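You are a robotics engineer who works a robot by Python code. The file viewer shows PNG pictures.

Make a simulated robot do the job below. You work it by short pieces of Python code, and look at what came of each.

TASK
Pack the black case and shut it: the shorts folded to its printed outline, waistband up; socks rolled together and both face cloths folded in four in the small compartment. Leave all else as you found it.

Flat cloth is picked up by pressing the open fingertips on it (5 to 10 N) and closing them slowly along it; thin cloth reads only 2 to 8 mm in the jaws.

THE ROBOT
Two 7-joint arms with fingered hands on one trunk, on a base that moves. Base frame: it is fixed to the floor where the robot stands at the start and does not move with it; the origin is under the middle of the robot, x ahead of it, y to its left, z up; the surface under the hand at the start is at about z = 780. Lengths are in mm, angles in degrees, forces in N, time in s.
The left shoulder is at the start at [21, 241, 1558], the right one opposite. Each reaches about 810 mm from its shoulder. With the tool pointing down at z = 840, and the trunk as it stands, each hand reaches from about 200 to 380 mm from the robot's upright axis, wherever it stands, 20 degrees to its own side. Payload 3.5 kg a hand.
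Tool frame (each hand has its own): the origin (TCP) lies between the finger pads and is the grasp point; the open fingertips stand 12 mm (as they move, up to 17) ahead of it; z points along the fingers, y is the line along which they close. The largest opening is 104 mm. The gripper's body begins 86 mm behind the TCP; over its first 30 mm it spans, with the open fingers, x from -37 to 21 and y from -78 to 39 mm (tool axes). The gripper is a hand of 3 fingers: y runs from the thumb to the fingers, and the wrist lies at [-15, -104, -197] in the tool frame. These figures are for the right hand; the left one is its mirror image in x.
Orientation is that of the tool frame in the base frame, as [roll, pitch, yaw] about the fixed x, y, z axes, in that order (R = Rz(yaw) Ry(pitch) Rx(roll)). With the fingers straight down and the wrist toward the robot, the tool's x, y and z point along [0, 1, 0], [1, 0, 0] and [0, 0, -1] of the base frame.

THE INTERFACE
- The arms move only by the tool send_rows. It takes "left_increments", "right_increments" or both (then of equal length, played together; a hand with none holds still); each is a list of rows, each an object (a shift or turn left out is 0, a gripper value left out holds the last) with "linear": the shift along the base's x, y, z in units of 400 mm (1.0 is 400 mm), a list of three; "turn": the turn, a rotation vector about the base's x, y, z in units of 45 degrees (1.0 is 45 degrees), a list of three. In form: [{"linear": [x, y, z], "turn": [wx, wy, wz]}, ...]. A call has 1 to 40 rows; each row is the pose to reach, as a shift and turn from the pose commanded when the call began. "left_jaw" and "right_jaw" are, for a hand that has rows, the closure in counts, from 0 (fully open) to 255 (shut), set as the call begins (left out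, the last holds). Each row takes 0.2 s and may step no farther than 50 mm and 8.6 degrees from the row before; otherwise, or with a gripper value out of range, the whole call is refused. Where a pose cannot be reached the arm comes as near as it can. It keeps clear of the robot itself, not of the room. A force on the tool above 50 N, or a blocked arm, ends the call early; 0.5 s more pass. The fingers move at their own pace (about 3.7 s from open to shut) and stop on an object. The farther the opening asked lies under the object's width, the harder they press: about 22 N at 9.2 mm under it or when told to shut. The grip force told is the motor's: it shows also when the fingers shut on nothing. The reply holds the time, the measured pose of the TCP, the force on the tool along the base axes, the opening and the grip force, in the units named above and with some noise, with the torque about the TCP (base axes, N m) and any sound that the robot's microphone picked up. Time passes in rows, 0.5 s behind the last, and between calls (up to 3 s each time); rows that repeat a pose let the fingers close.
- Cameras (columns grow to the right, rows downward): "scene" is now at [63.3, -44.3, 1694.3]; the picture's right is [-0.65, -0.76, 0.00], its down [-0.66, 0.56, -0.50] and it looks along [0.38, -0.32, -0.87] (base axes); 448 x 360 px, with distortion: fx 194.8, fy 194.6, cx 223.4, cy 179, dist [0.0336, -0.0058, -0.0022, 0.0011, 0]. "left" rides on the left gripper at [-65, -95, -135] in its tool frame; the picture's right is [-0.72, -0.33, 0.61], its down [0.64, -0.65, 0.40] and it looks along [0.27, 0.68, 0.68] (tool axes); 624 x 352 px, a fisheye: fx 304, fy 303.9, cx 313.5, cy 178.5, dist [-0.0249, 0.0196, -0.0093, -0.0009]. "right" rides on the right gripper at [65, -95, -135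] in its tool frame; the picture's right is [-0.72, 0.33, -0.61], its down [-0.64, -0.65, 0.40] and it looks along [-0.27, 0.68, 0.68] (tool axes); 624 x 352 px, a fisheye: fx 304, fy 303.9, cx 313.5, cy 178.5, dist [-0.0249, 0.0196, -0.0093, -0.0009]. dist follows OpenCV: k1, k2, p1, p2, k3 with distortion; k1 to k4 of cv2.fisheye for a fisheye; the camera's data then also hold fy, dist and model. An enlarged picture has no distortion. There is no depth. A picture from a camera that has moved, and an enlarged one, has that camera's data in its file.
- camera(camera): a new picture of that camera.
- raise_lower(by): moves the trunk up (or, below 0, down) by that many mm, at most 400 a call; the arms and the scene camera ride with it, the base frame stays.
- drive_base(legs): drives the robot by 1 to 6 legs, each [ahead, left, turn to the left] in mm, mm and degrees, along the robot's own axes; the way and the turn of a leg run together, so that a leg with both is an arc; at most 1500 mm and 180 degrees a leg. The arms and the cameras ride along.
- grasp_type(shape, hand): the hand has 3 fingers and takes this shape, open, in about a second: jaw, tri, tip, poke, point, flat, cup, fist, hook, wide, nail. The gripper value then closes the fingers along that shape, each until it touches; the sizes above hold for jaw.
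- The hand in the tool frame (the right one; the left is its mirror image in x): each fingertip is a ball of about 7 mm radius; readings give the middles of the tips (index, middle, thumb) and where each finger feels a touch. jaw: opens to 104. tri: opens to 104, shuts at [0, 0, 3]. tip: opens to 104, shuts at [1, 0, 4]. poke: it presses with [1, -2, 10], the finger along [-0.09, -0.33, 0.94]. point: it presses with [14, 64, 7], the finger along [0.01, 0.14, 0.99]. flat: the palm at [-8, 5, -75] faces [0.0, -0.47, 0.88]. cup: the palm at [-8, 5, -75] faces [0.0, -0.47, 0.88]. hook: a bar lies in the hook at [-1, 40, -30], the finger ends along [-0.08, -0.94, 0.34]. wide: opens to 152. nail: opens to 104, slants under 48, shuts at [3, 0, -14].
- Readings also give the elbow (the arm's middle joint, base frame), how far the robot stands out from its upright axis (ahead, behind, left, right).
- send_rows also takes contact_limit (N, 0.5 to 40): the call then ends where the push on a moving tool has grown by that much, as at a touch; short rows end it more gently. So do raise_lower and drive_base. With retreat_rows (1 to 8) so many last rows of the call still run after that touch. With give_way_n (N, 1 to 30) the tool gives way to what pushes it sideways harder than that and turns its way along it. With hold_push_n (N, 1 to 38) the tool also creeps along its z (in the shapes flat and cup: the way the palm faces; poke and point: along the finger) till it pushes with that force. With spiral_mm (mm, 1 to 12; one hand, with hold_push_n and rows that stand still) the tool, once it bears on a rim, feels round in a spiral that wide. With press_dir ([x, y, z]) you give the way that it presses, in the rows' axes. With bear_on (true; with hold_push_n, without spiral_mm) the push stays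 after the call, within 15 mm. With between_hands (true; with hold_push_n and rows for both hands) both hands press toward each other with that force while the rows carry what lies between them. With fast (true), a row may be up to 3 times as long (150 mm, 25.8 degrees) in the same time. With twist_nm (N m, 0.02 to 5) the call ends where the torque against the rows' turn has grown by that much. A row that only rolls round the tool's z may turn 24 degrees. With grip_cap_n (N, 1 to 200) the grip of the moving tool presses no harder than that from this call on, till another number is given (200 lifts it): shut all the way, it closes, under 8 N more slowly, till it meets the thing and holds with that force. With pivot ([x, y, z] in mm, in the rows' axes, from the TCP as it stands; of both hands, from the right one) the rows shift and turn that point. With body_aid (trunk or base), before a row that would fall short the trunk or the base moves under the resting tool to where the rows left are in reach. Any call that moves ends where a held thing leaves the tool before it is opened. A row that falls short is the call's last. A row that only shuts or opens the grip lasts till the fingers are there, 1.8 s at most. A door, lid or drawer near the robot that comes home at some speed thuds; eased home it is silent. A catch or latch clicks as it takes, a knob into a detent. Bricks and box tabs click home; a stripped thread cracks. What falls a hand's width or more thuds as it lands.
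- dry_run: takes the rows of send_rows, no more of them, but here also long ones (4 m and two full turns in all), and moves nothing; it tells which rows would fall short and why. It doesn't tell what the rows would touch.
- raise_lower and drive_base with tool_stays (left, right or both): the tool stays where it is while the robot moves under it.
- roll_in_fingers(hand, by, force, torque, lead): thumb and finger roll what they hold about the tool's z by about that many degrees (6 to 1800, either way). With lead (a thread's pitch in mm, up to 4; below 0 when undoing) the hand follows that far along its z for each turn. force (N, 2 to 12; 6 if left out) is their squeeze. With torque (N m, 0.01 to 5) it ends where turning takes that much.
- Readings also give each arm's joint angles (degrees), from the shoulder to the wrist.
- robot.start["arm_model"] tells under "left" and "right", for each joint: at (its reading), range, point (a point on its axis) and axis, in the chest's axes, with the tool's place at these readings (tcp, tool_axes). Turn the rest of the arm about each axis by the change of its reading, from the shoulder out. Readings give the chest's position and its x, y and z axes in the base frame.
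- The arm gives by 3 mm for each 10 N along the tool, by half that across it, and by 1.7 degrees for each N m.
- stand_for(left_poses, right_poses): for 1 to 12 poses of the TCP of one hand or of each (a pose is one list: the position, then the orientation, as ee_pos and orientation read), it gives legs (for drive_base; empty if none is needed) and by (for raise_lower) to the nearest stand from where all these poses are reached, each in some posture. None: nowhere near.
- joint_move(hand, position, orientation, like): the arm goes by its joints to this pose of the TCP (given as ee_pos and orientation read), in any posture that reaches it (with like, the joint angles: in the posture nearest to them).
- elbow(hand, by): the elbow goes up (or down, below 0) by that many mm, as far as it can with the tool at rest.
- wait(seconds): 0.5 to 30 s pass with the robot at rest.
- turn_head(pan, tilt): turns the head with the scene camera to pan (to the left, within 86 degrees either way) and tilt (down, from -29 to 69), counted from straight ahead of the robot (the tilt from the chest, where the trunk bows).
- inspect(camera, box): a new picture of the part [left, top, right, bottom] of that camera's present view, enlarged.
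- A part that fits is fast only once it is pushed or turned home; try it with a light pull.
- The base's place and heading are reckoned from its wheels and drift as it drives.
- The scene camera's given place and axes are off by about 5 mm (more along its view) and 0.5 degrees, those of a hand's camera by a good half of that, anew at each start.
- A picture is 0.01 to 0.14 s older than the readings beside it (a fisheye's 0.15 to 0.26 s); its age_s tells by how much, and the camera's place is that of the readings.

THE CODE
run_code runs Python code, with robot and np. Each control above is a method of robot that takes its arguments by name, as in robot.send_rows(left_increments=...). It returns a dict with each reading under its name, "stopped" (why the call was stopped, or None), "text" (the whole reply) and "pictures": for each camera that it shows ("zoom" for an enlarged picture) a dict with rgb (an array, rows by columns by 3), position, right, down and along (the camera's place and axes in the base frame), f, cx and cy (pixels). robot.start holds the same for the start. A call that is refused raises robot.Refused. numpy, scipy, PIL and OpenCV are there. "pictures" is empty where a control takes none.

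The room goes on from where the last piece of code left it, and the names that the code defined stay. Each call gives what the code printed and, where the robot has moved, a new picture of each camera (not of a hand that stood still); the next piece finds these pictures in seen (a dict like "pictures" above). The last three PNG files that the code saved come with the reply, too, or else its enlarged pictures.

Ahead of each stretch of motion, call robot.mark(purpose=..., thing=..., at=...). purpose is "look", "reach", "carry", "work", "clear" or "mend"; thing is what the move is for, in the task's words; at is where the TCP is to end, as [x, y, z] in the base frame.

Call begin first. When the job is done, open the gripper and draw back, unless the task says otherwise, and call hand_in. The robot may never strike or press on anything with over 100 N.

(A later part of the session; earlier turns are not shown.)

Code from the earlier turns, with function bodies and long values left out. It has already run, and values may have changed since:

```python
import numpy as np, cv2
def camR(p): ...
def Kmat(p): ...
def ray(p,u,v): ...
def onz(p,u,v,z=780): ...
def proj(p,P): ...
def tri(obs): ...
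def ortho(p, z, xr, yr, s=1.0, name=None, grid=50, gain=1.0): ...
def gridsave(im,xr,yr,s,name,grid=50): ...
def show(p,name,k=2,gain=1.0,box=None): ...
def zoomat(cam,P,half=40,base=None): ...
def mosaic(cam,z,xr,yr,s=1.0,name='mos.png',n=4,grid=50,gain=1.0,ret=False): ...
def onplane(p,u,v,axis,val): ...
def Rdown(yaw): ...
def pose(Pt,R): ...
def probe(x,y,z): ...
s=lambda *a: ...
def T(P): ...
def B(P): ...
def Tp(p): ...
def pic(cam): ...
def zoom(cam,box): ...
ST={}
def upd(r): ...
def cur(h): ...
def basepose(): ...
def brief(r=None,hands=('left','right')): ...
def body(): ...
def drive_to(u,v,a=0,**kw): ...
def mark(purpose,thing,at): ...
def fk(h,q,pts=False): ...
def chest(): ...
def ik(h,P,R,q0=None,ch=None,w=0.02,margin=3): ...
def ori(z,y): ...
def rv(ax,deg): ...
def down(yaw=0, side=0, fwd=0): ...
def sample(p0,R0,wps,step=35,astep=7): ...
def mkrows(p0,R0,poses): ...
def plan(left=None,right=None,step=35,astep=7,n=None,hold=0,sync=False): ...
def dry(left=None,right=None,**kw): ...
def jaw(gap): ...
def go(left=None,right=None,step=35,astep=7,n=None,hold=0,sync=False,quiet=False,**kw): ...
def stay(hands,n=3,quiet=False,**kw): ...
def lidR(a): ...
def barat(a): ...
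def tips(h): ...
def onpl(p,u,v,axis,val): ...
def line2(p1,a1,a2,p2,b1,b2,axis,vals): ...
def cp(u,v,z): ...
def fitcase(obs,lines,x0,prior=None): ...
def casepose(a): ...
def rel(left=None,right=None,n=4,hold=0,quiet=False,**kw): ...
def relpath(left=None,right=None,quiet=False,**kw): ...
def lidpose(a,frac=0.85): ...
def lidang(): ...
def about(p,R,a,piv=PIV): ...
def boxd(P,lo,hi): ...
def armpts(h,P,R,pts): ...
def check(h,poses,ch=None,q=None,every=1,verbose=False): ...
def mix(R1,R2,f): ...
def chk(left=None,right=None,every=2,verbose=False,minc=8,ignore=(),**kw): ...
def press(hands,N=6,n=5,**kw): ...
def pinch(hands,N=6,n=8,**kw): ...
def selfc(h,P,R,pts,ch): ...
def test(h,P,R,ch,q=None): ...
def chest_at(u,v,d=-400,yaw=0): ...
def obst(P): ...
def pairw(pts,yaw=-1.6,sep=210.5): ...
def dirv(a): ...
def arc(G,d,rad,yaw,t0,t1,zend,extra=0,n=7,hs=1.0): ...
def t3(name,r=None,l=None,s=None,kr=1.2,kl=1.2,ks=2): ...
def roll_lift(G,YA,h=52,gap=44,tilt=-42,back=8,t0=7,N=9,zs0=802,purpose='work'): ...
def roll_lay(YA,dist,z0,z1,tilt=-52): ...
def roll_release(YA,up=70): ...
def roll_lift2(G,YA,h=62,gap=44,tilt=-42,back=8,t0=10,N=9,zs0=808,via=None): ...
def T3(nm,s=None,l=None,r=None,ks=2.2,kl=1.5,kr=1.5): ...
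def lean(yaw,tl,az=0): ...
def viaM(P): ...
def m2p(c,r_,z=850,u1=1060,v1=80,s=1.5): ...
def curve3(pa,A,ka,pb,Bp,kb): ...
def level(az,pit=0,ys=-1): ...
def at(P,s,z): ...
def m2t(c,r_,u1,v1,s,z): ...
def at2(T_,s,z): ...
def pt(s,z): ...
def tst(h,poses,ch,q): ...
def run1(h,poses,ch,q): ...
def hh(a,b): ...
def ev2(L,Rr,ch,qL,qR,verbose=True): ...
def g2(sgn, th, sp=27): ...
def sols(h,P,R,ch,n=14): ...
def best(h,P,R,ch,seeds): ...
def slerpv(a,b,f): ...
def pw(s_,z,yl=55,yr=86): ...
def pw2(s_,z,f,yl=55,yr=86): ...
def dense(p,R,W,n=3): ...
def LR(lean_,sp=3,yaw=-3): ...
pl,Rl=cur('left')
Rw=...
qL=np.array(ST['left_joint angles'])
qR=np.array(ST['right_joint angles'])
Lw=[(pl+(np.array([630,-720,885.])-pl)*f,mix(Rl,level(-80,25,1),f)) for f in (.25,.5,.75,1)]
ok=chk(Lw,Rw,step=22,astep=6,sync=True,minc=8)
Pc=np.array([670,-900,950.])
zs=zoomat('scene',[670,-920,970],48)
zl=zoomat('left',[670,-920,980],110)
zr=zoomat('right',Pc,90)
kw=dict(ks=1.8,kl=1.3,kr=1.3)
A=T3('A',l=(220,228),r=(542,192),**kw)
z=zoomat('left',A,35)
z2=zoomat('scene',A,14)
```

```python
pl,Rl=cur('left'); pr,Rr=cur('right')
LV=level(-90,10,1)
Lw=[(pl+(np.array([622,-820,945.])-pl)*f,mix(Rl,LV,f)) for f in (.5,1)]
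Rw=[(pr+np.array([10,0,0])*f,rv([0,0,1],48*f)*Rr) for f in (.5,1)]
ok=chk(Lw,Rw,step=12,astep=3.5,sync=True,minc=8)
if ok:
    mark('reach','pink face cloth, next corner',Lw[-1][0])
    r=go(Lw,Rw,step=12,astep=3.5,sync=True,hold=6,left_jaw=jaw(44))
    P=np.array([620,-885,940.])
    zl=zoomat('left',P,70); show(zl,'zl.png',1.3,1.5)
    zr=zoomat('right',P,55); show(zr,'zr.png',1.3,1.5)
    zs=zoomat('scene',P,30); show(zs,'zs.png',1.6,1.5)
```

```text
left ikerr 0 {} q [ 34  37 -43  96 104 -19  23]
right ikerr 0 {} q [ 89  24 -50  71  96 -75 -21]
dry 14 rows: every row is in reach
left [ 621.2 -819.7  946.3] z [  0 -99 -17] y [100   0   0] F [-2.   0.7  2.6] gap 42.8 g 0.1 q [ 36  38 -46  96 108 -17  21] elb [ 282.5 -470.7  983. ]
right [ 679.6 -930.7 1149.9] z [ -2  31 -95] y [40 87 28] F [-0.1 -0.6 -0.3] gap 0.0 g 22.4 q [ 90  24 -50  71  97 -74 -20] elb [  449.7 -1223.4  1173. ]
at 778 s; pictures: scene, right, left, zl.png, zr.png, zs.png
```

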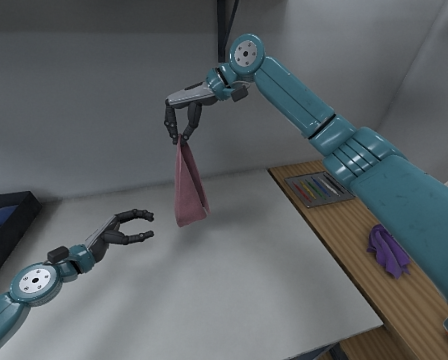

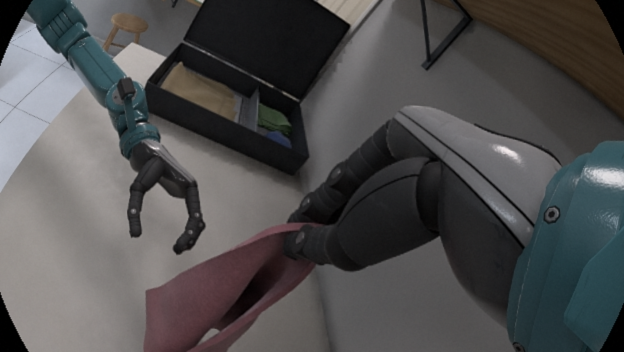

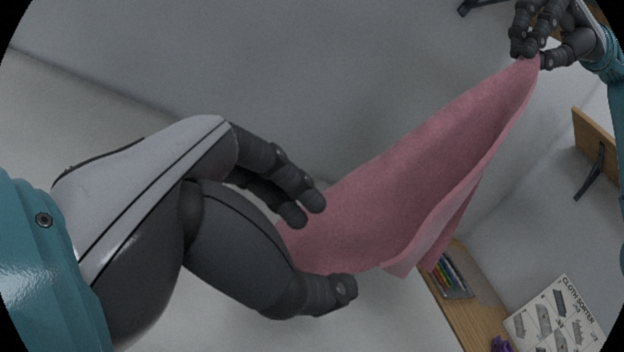

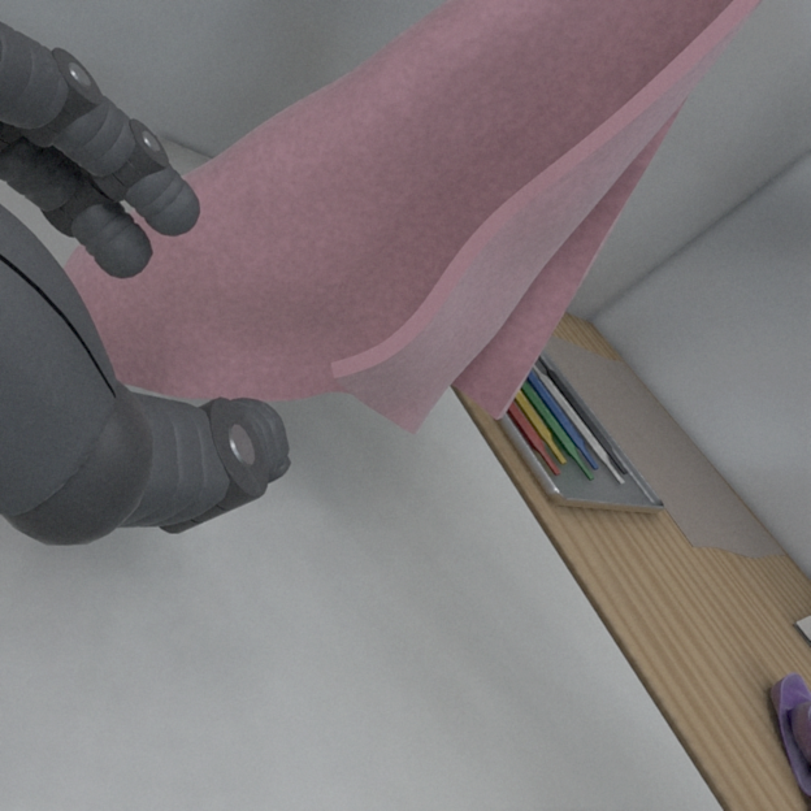

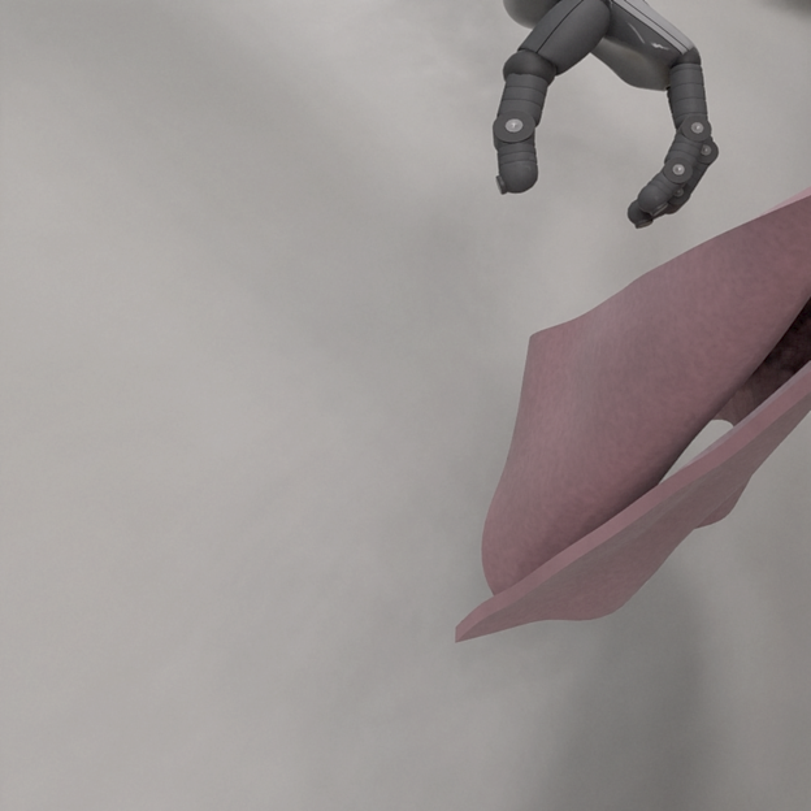

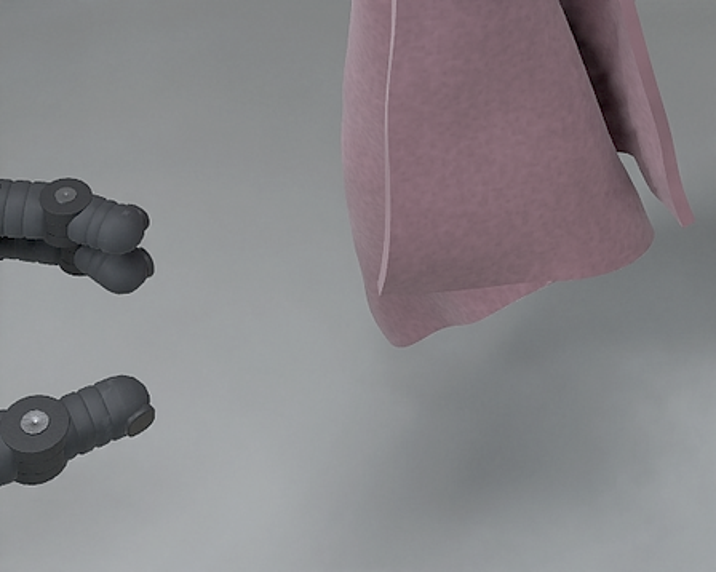

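```python
kw=dict(ks=1.6,kl=1.3,kr=1.3)
A=T3('A',s=(380,293),l=(335,372),r=(532,336),**kw)
e=curve3(zl,[(390,348),(440,290),(490,222),(570,165)],1.3,zs,[(380,293),(387,240),(386,150),(388,80),(394,0)],1.6)
e=curve3(zl,[(360,396),(385,414),(413,432)],1.3,zs,[(380,293),(450,289),(550,281),(620,268),(652,245)],1.6)
zl=zoomat('left',P,70); show(zl,'zl.png',1.3,1.5)
zs=zoomat('scene',P,30); show(zs,'zs.png',1.6,1.5)
```

```text
A [ 620.5 -888.7  934.2] [2.5, 1.3, 2.2]
  (390, 348) -> [384. 266.] [ 617.9 -893.9  948.5] 0.1
  (440, 290) -> [387. 202.] [ 623.2 -898.1  968.3] 0.1
  (490, 222) -> [387. 128.] [ 630.4 -901.9  989.6] 0.1
  (570, 165) -> [389.  62.] [ 629.8 -906.  1014.2] 0.1
  (360, 396) -> [533. 282.] [ 631.4 -935.6  912. ] 0.0
  (385, 414) -> [615. 269.] [ 633.1 -961.3  905.2] 1.6
  (413, 432) -> [617. 269.] [ 623.8 -960.9  912.6] 3.8
at 778 s; pictures: zl.png, zs.png
```

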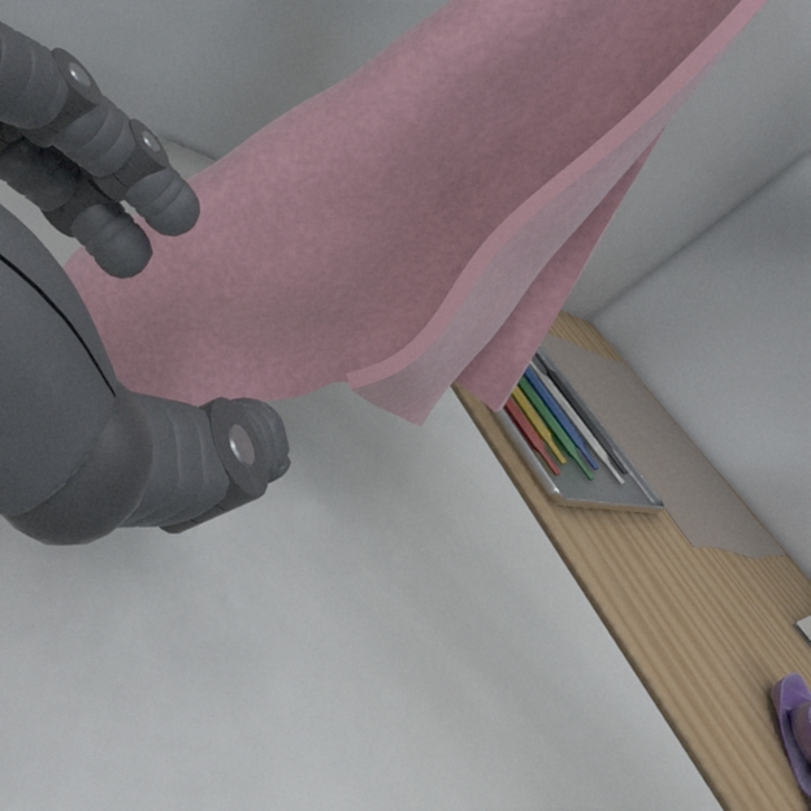

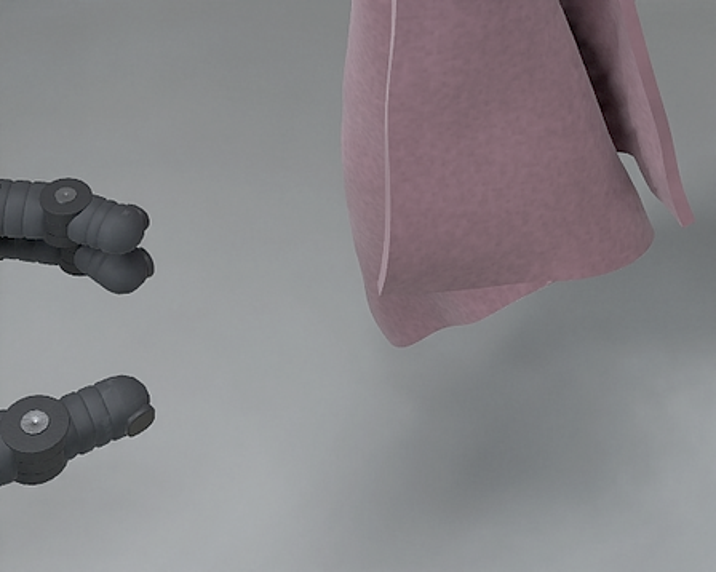

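```python
P=np.array([620,-904,944.])
mark('reach','pink face cloth, next corner',P)
r=go([(P,LV)],None,step=11,hold=1,left_jaw=jaw(36))
zl=pic('left'); show(zl,'l.png',1.5,1.4)
zr=zoomat('right',P,40); show(zr,'zr.png',1.2,1.5)
zs=zoomat('scene',P,22); show(zs,'zs.png',1.5,1.5)
```

```text
left [ 620.3 -903.2  943.3] z [  0 -99 -17] y [100   0   0] F [-2.6  1.3  2.7] gap 36.3 g 0.2 q [ 42  30 -57  95  68 -10  60] elb [ 315.2 -511.6  976. ]
at 781 s; pictures: scene, left, l.png, zr.png, zs.png
```

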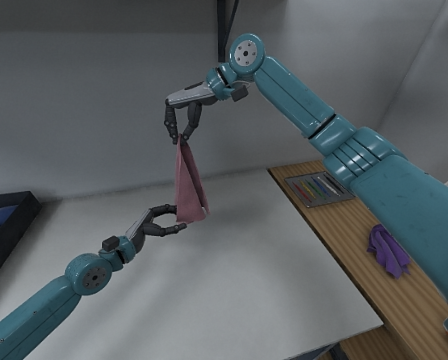

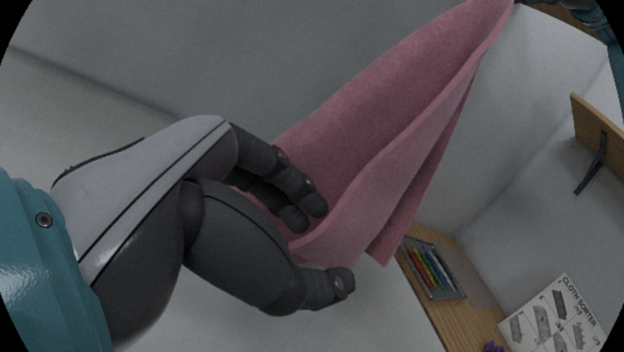

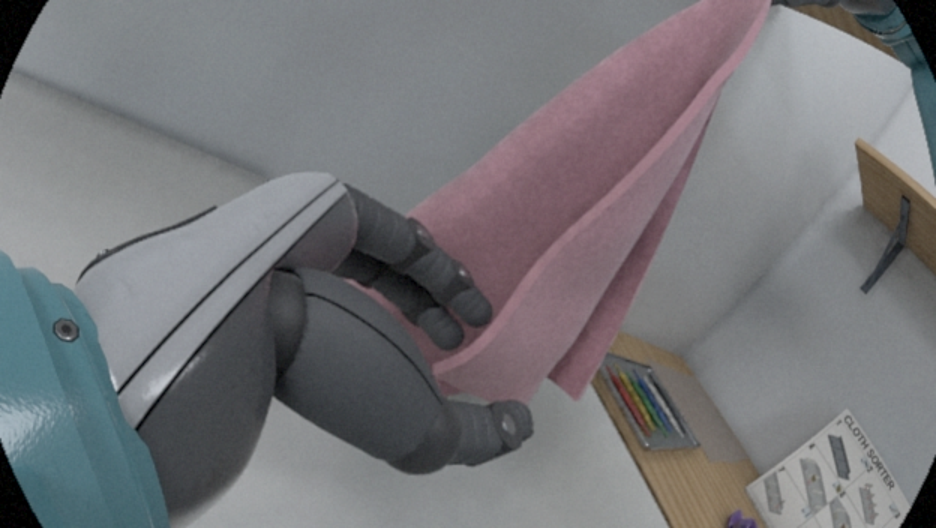

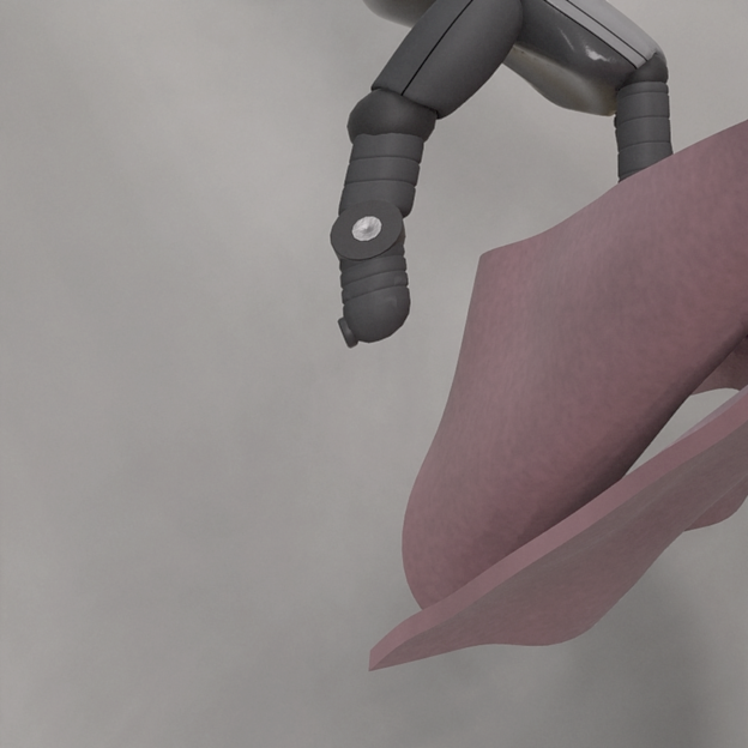

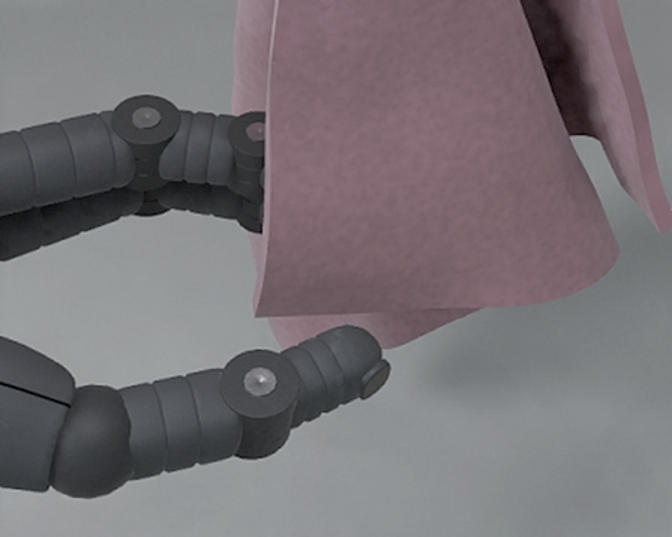

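```python
A=T3('A',s=(256,316),l=(434,372),r=(481,255),ks=1.5,kl=1.5,kr=1.2)
mark('work','pink face cloth, next corner',cur('left')[0])
r=rel([1,1,1],None,n=2,hold=5,left_jaw=255)
pl,Rl=cur('left'); pr,Rr=cur('right'); D0=np.linalg.norm(pl-pr); print(D0)
zl=pic('left'); show(zl,'l.png',1.5,1.4)
bp=basepose(); Rb=rv([0,0,1],bp[2])
pr1=np.array([bp[0],bp[1],0])+Rb.apply([617,-110,1050.]); d1=dirv(153+bp[2])
Rl1=down(22+bp[2]); Rr1=down(64+bp[2])
Lw=[];Rw=[]
for f in np.linspace(0,1,7)[1:]:
    R_=pr+(pr1-pr)*f; L_=R_+slerpv(pl-pr,d1,f)*(D0-3)
    Lw.append((L_,mix(Rl,Rl1,f))); Rw.append((R_,mix(Rr,Rr1,f)))
print([w[0].round() for w in Lw],[w[0].round() for w in Rw])
qL=np.array(ST['left_joint angles']); qR=np.array(ST['right_joint angles'])
a,b=ev2(Lw,Rw,chest(),qL,qR)
ok=chk(Lw,Rw,step=25,astep=5,sync=True)
```

```text
A [ 619.  -884.   935.7] [2.3, 3.5, 3.6]
left [ 620.5 -902.5  944.6] z [  0 -99 -17] y [100   0   0] F [-2.9  0.3  3.2] gap 0.0 g 19.7 q [ 42  30 -57  95  68 -10  60] elb [ 315.9 -510.4  977. ]
215.2914768401202
[array([ 589., -894.,  949.]), array([ 561., -887.,  958.]), array([ 538., -883.,  975.]), array([ 522., -882.,  997.]), array([ 514., -885., 1022.]), array([ 514., -892., 1050.])] [array([ 684., -940., 1133.]), array([ 688., -949., 1116.]), array([ 692., -957., 1100.]), array([ 697., -966., 1083.]), array([ 701., -975., 1067.]), array([ 705., -984., 1050.])]
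0 L e0/0 [ 33  28 -43 111  37 -38  80] (114, 'fore') R e0/0 [ 90  25 -52  70  95 -75 -21] (190, 'fore') (207, 'knuckle', 'knuckle')
1 L e0/0 [ 35  27 -44 123  26 -62  88] (93, 'fore') R e0/0 [ 90  25 -53  70  94 -76 -23] (191, 'fore') (192, 'knuckle', 'knuckle')
2 L e0/0 [ 44  22 -49 129  22 -87  91] (78, 'fore') R e0/0 [ 89  25 -55  69  92 -76 -24] (191, 'fore') (178, 'knuckle', 'knuckle')
3 L e0/0 [  54   14  -54  129   22 -110   93] (74, 'fore') R e0/0 [ 89  25 -56  68  91 -77 -25] (191, 'fore') (165, 'knuckle', 'knuckle')
4 L e0/0 [  88   14  -76  122   49 -112  117] (66, 'fore') R e0/0 [ 89  25 -58  67  89 -77 -26] (191, 'fore') (138, 'cam', 'cam')
5 L e0/0 [ 106    5  -87  110   68 -112  121] (75, 'fore') R e0/0 [ 88  25 -60  67  87 -77 -27] (190, 'fore') (111, 'cam', 'cam')
left ikerr 0 {} q [ 106    5  -87  110   68 -112  121]
right ikerr 0 {} q [ 88  25 -60  67  87 -77 -27]
dry 17 rows: every row is in reach
at 785 s; pictures: scene, left, l.png
```

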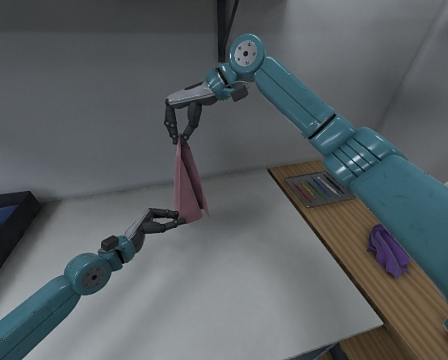

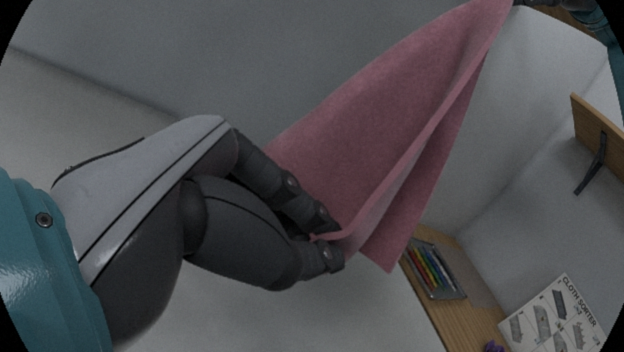

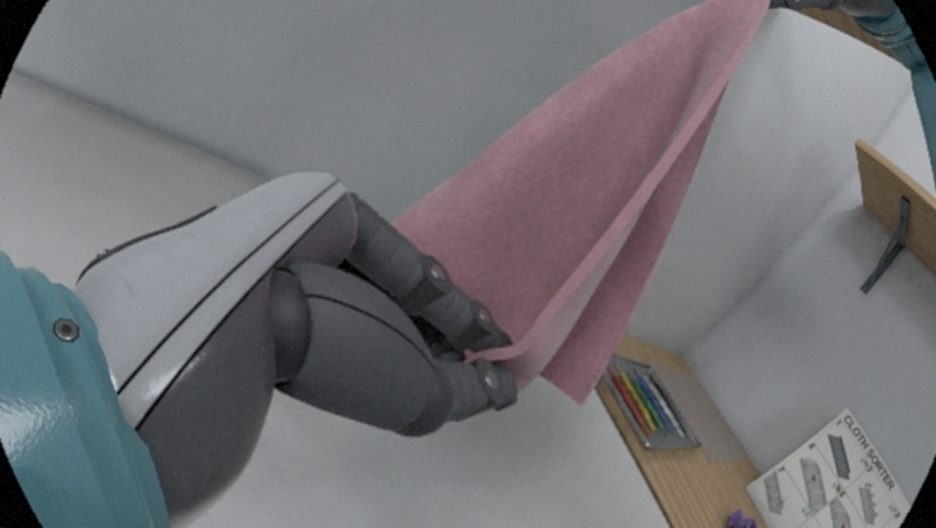

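```python
Lw=[];Rw=[]
for f in np.linspace(0,1,7)[1:]:
    R_=pr+(pr1-pr)*f; R_[2]=pr[2]+(pr1[2]-pr[2])*f**1.6; L_=R_+slerpv(pl-pr,d1,f)*(D0-3)
    Lw.append((L_,mix(Rl,Rl1,f))); Rw.append((R_,mix(Rr,Rr1,f)))
ok=chk(Lw,Rw,step=25,astep=5,sync=True)
if ok:
    mark('carry','pink face cloth',Lw[-1][0])
    r=go(Lw,Rw,step=25,astep=5,sync=True)
    r=drive_to(-110,-690,13)
    print(r['stopped'],basepose(),cur('left')[0],cur('right')[0])
    r=upd(robot.turn_head(pan=-10,tilt=52))
    zs=pic('scene'); show(zs,'s.png',2)
    zl=pic('left'); show(zl,'l.png',1.5,1.2); zr=pic('right'); show(zr,'r.png',1.5,1.2)
```

```text
left ikerr 0 {} q [ 106    5  -87  110   68 -112  121]
right ikerr 0 {} q [ 88  25 -60  67  87 -77 -27]
dry 17 rows: every row is in reach
left [ 515.8 -890.3 1050.3] z [   1    1 -100] y [91 41  1] F [ 4.  -0.6  0.3] gap 0.0 g 19.9 q [ 104    4  -85  109   66 -115  120] elb [ 452.6 -644.8 1226. ]
right [ 704.8 -982.9 1049.4] z [  -1    0 -100] y [41 91  0] F [-4.3  1.5  0.3] gap 0.0 g 22.3 q [ 89  25 -61  66  88 -77 -27] elb [  448.6 -1223.6  1162. ]
None [-107.6 -690.5   13.1] [ 310.1 -607.3 1050.5] [ 514.3 -659.2 1049.8]
at 793 s; pictures: scene, right, left, s.png, l.png, r.png
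```

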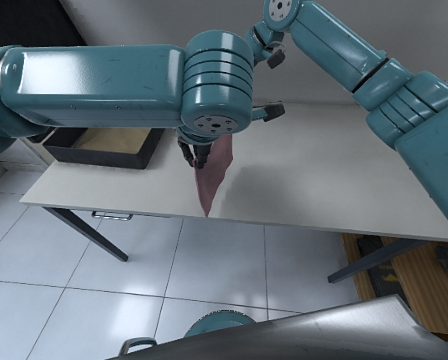

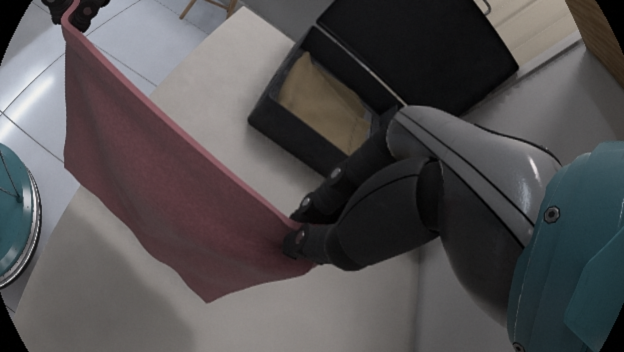

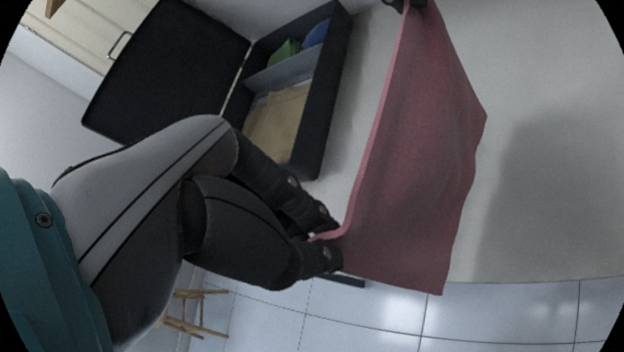

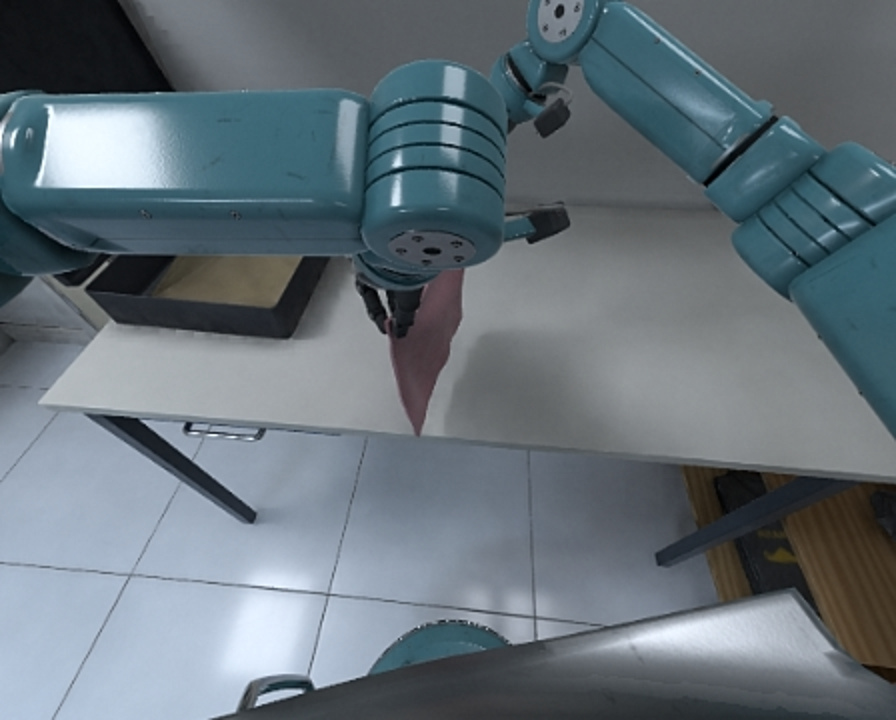

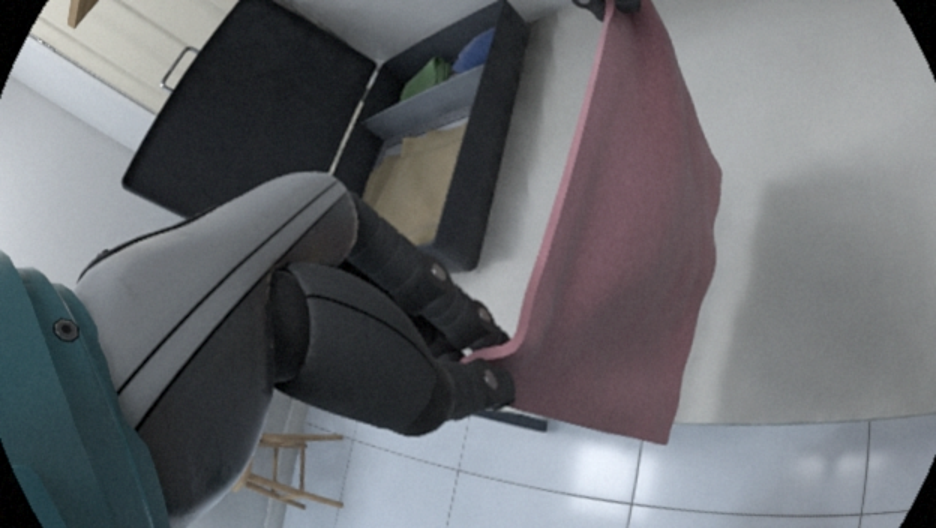

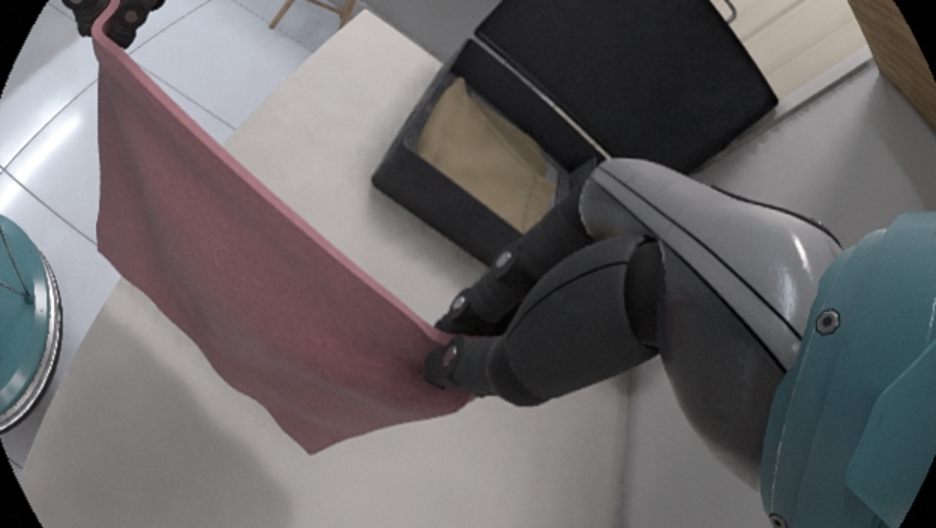

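```python
pl,Rl=cur('left'); pr,Rr=cur('right'); print(pl,pr,np.linalg.norm(pl-pr))
D=T3('D',s=(418,435),l=(668,444),r=(97,247),ks=2)
C=T3('C',l=(721,172),r=(311,455),ks=2)
for c,r_ in ((680,425),(900,418)): print('edge L',onz(zl,c/1.5,r_/1.5,781))
for c,r_ in ((235,128),(120,278),(45,415)): print('edge R',onz(zr,c/1.5,r_/1.5,781))
for c,r_ in ((300,421),(520,444),(700,462)): print('edge S',onz(zs,c/2,r_/2,781))
z1=zoomat('left',pr,45); show(z1,'z1.png',1.1,1.4)
z2=zoomat('right',pl,45); show(z2,'z2.png',1.1,1.4)
z3=zoomat('right',pr,45); show(z3,'z3.png',1.1,1.4)
```

```text
[ 310.6 -605.7 1051. ] [ 513.2 -658.6 1049.6] 209.40401142289517
D [ 299.8 -612.3  819.9] [1.5, 6.3, 7.3]
C [ 535.9 -675.3  828.3] [1.8, 1.8]
edge L [ 316.3 -617.2  781. ]
edge L [ 308.3 -817.4  781. ]
edge R [ 331.4 -384.9  781. ]
edge R [ 324.5 -603.9  781. ]
edge R [ 319.1 -744.1  781. ]
edge S [ 334.  -417.2  781. ]
edge S [ 313.9 -768.8  781. ]
edge S [  301.2 -1032.7   781. ]
at 793 s; pictures: z1.png, z2.png, z3.png
```

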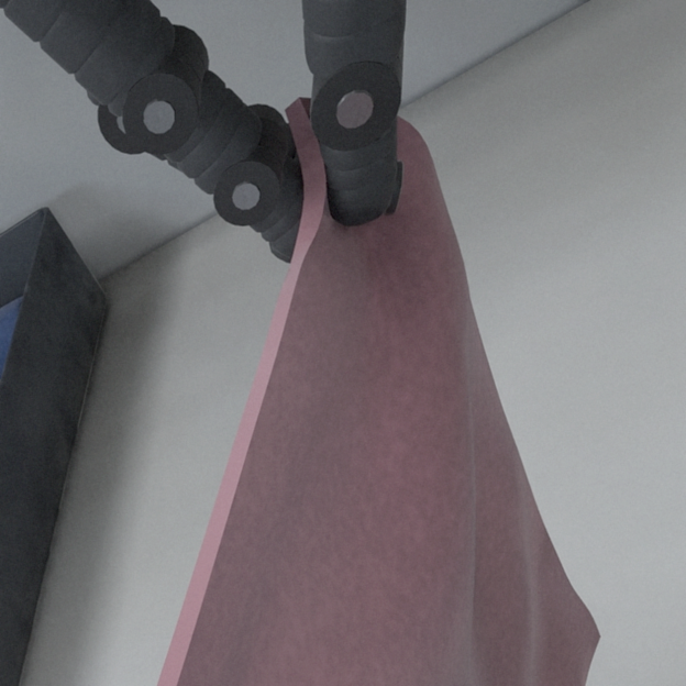

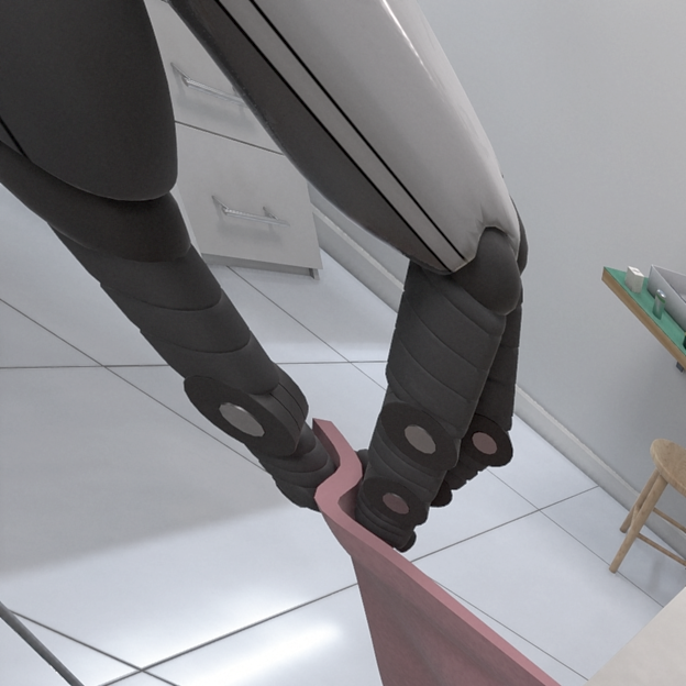

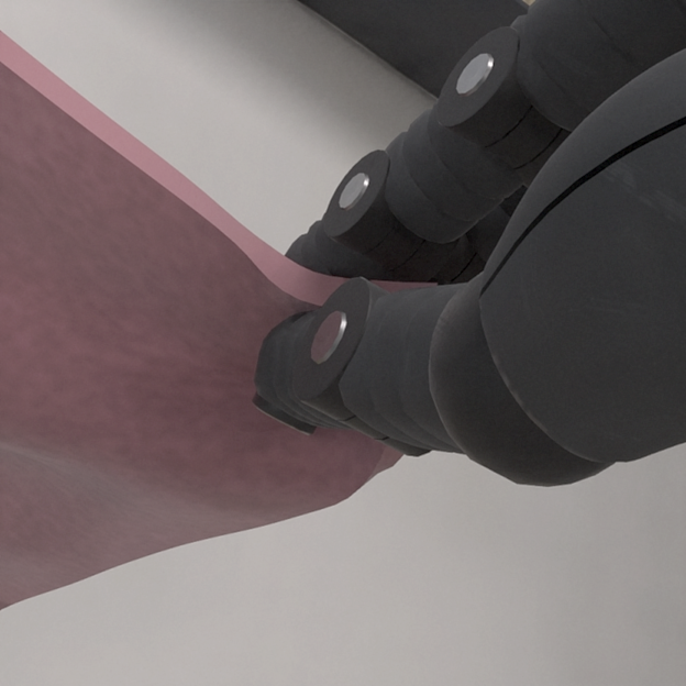

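```python
SEP=205
def pw(s_,z,yl=55,yr=86):
    a=np.array([290,-695+s_,z]); return (a,down(yl)),(a+[SEP,-3,0],down(yr))
prof=[(0,1038),(4,1021),(27,1003),(70,972),(125,924),(160,890)]
W=[pw(*x) for x in prof]
Lw=[w[0] for w in W]; Rw=[w[1] for w in W]
ok=chk(Lw,Rw,step=15,astep=4,sync=True)
if ok:
    mark('work','pink face cloth, first fold',Lw[-1][0])
    r=go(Lw,Rw,step=14,astep=4,sync=True)
    zl=pic('left'); show(zl,'l.png',1.5,1.2); zr=pic('right'); show(zr,'r.png',1.5,1.2)
    mosaic('scene',785,(230,630),(-850,-400),2,'mos.png',gain=1.3)
```

```text
left ikerr 0 {} q [ 101    8 -114  112   64  -98  149]
right ikerr 0 {} q [ 79   1 -65  38  86 -62 -47]
dry 21 rows: every row is in reach
left [ 289.4 -536.6  890.3] z [   0    0 -100] y [58 81  0] F [1.3 0.9 0.5] gap 0.0 g 19.9 q [  99    9 -112  112   62 -100  147] elb [ 191.6 -352.7 1189. ]
right [ 495.3 -538.1  890.6] z [   0    0 -100] y [  7 100   0] F [-2.2 -0.9  0.2] gap 0.0 g 22.0 q [ 79   1 -63  37  84 -62 -47] elb [ 289.4 -822.7 1106. ]
at 799 s; pictures: scene, right, left, l.png, r.png, mos.png
```

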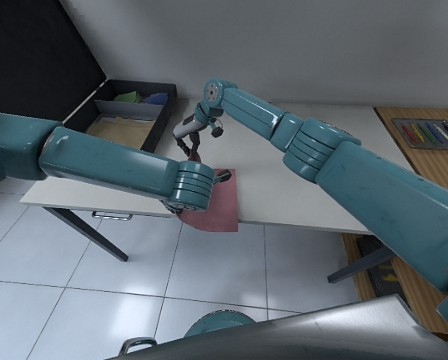

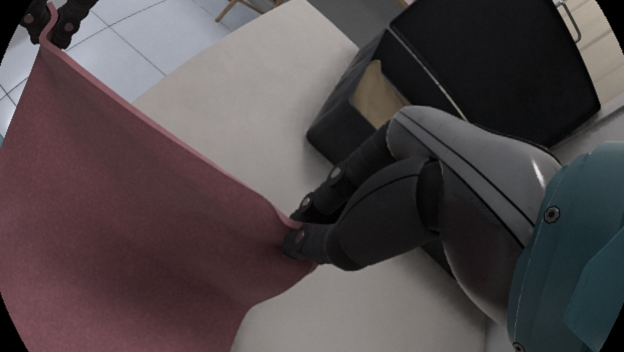

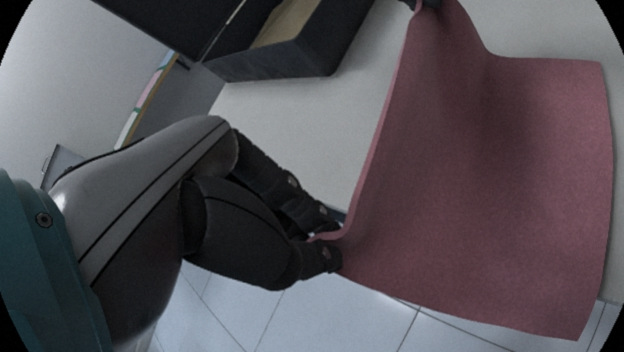

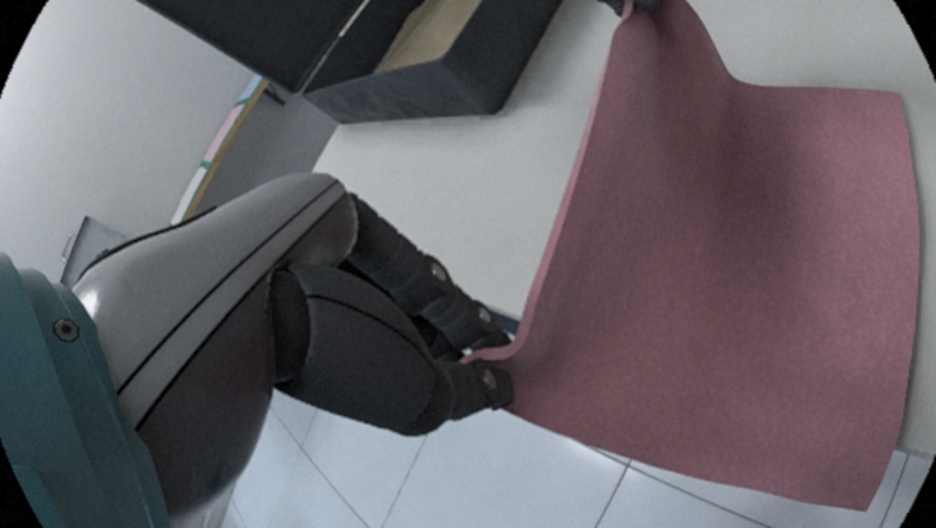

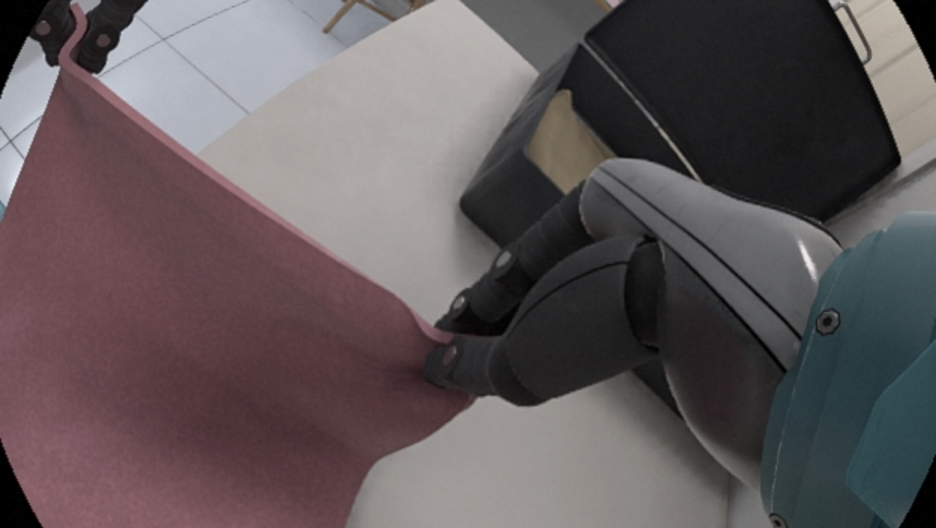

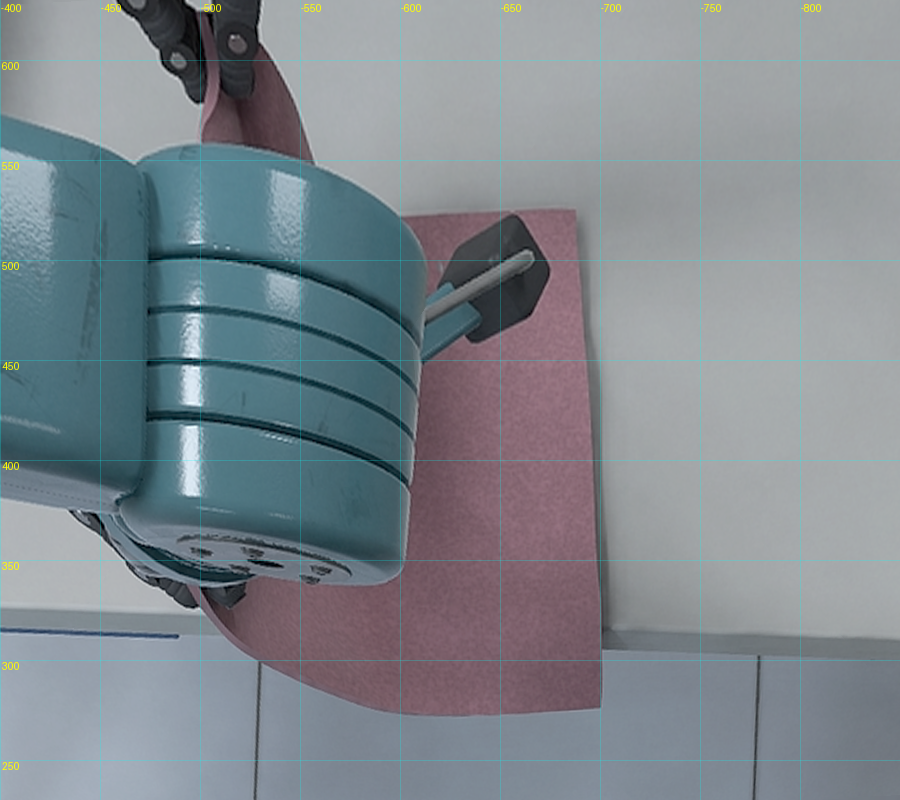

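```python
print('C L',onz(zl,901/1.5,93/1.5,785),'D L',onz(zl,866/1.5,511/1.5,785),onz(zl,866/1.5,511/1.5,770),'edge',onz(zl,900/1.5,446/1.5,781))
for c,r_ in ((760,85),(830,88)): print('far side L',onz(zl,c/1.5,r_/1.5,785))
for c,r_ in ((919,250),(910,370)): print('bottom L',onz(zl,c/1.5,r_/1.5,785))
print(onz(zr,350/1.5,522/1.5,790))
X,e=tri([(z1,298/1.1,100/1.1),(z3,440/1.1,284/1.1)]); print('B rel',X-pr,e)
pl2,_=cur('left')
X,e=tri([(zl,462/1.5,361/1.5),(zr,76/1.5,5/1.5)]); print('A rel',X-pl2,e)
```

```text
C L [ 525.9 -697.1  785. ] D L [ 281.3 -704.1  785. ] [ 280.9 -707.4  770. ] edge [ 314.9 -711.8  781. ]
far side L [ 523.8 -591.4  785. ]
far side L [ 524.  -643.6  785. ]
bottom L [ 414.6 -703.6  785. ]
bottom L [ 350.8 -706.2  785. ]
[ 522.5 -602.4  790. ]
B rel [-1.8 -3.1 20.6] [2.8, 2.8]
A rel [-4.9  2.9 11.2] [3.3, 3.3]
at 799 s; pictures: none, as the robot has not moved
```

```python
def pw2(s_,z,f,yl=55,yr=86):
    return (np.array([291,-675+s_,z]),down(yl)),(np.array([496.5,-675+s_+f,z]),down(yr))
W=[pw2(100,890,2),pw2(58,878,7),pw2(24,847,11),pw2(5,819,13),pw2(0,806,13)]
Lw=[w[0] for w in W]; Rw=[w[1] for w in W]
ok=chk(Lw,Rw,step=15,astep=4,sync=True)
if ok:
    mark('work','pink face cloth, first fold',Lw[-1][0])
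    r=go(Lw,Rw,step=15,astep=4,sync=True)
    zl=pic('left'); show(zl,'l.png',1.5,1.2); zr=pic('right'); show(zr,'r.png',1.5,1.2)
    mosaic('scene',788,(230,630),(-850,-400),2,'mos.png',gain=1.3)
```

```text
left ikerr 0 {} q [  85  -19 -116   80   60  -98  148]
right ikerr 0 {} q [ 66  19 -62  52  87 -60 -56]
dry 12 rows: every row is in reach
left [ 290.9 -675.   805.8] z [   0    0 -100] y [57 82  0] F [2.1 0.7 1.1] gap 0.0 g 19.6 q [  67  -13  -98   80   35 -112  135] elb [ 162.6 -480.1 1041. ]
right [ 496.8 -661.8  808.4] z [   1    0 -100] y [  7 100   0] F [-2.9  0.5  3.1] gap 0.0 g 21.5 q [ 67  20 -64  53  88 -59 -55] elb [ 281.6 -930.  1052. ]
at 802 s; pictures: scene, right, left, l.png, r.png, mos.png
```

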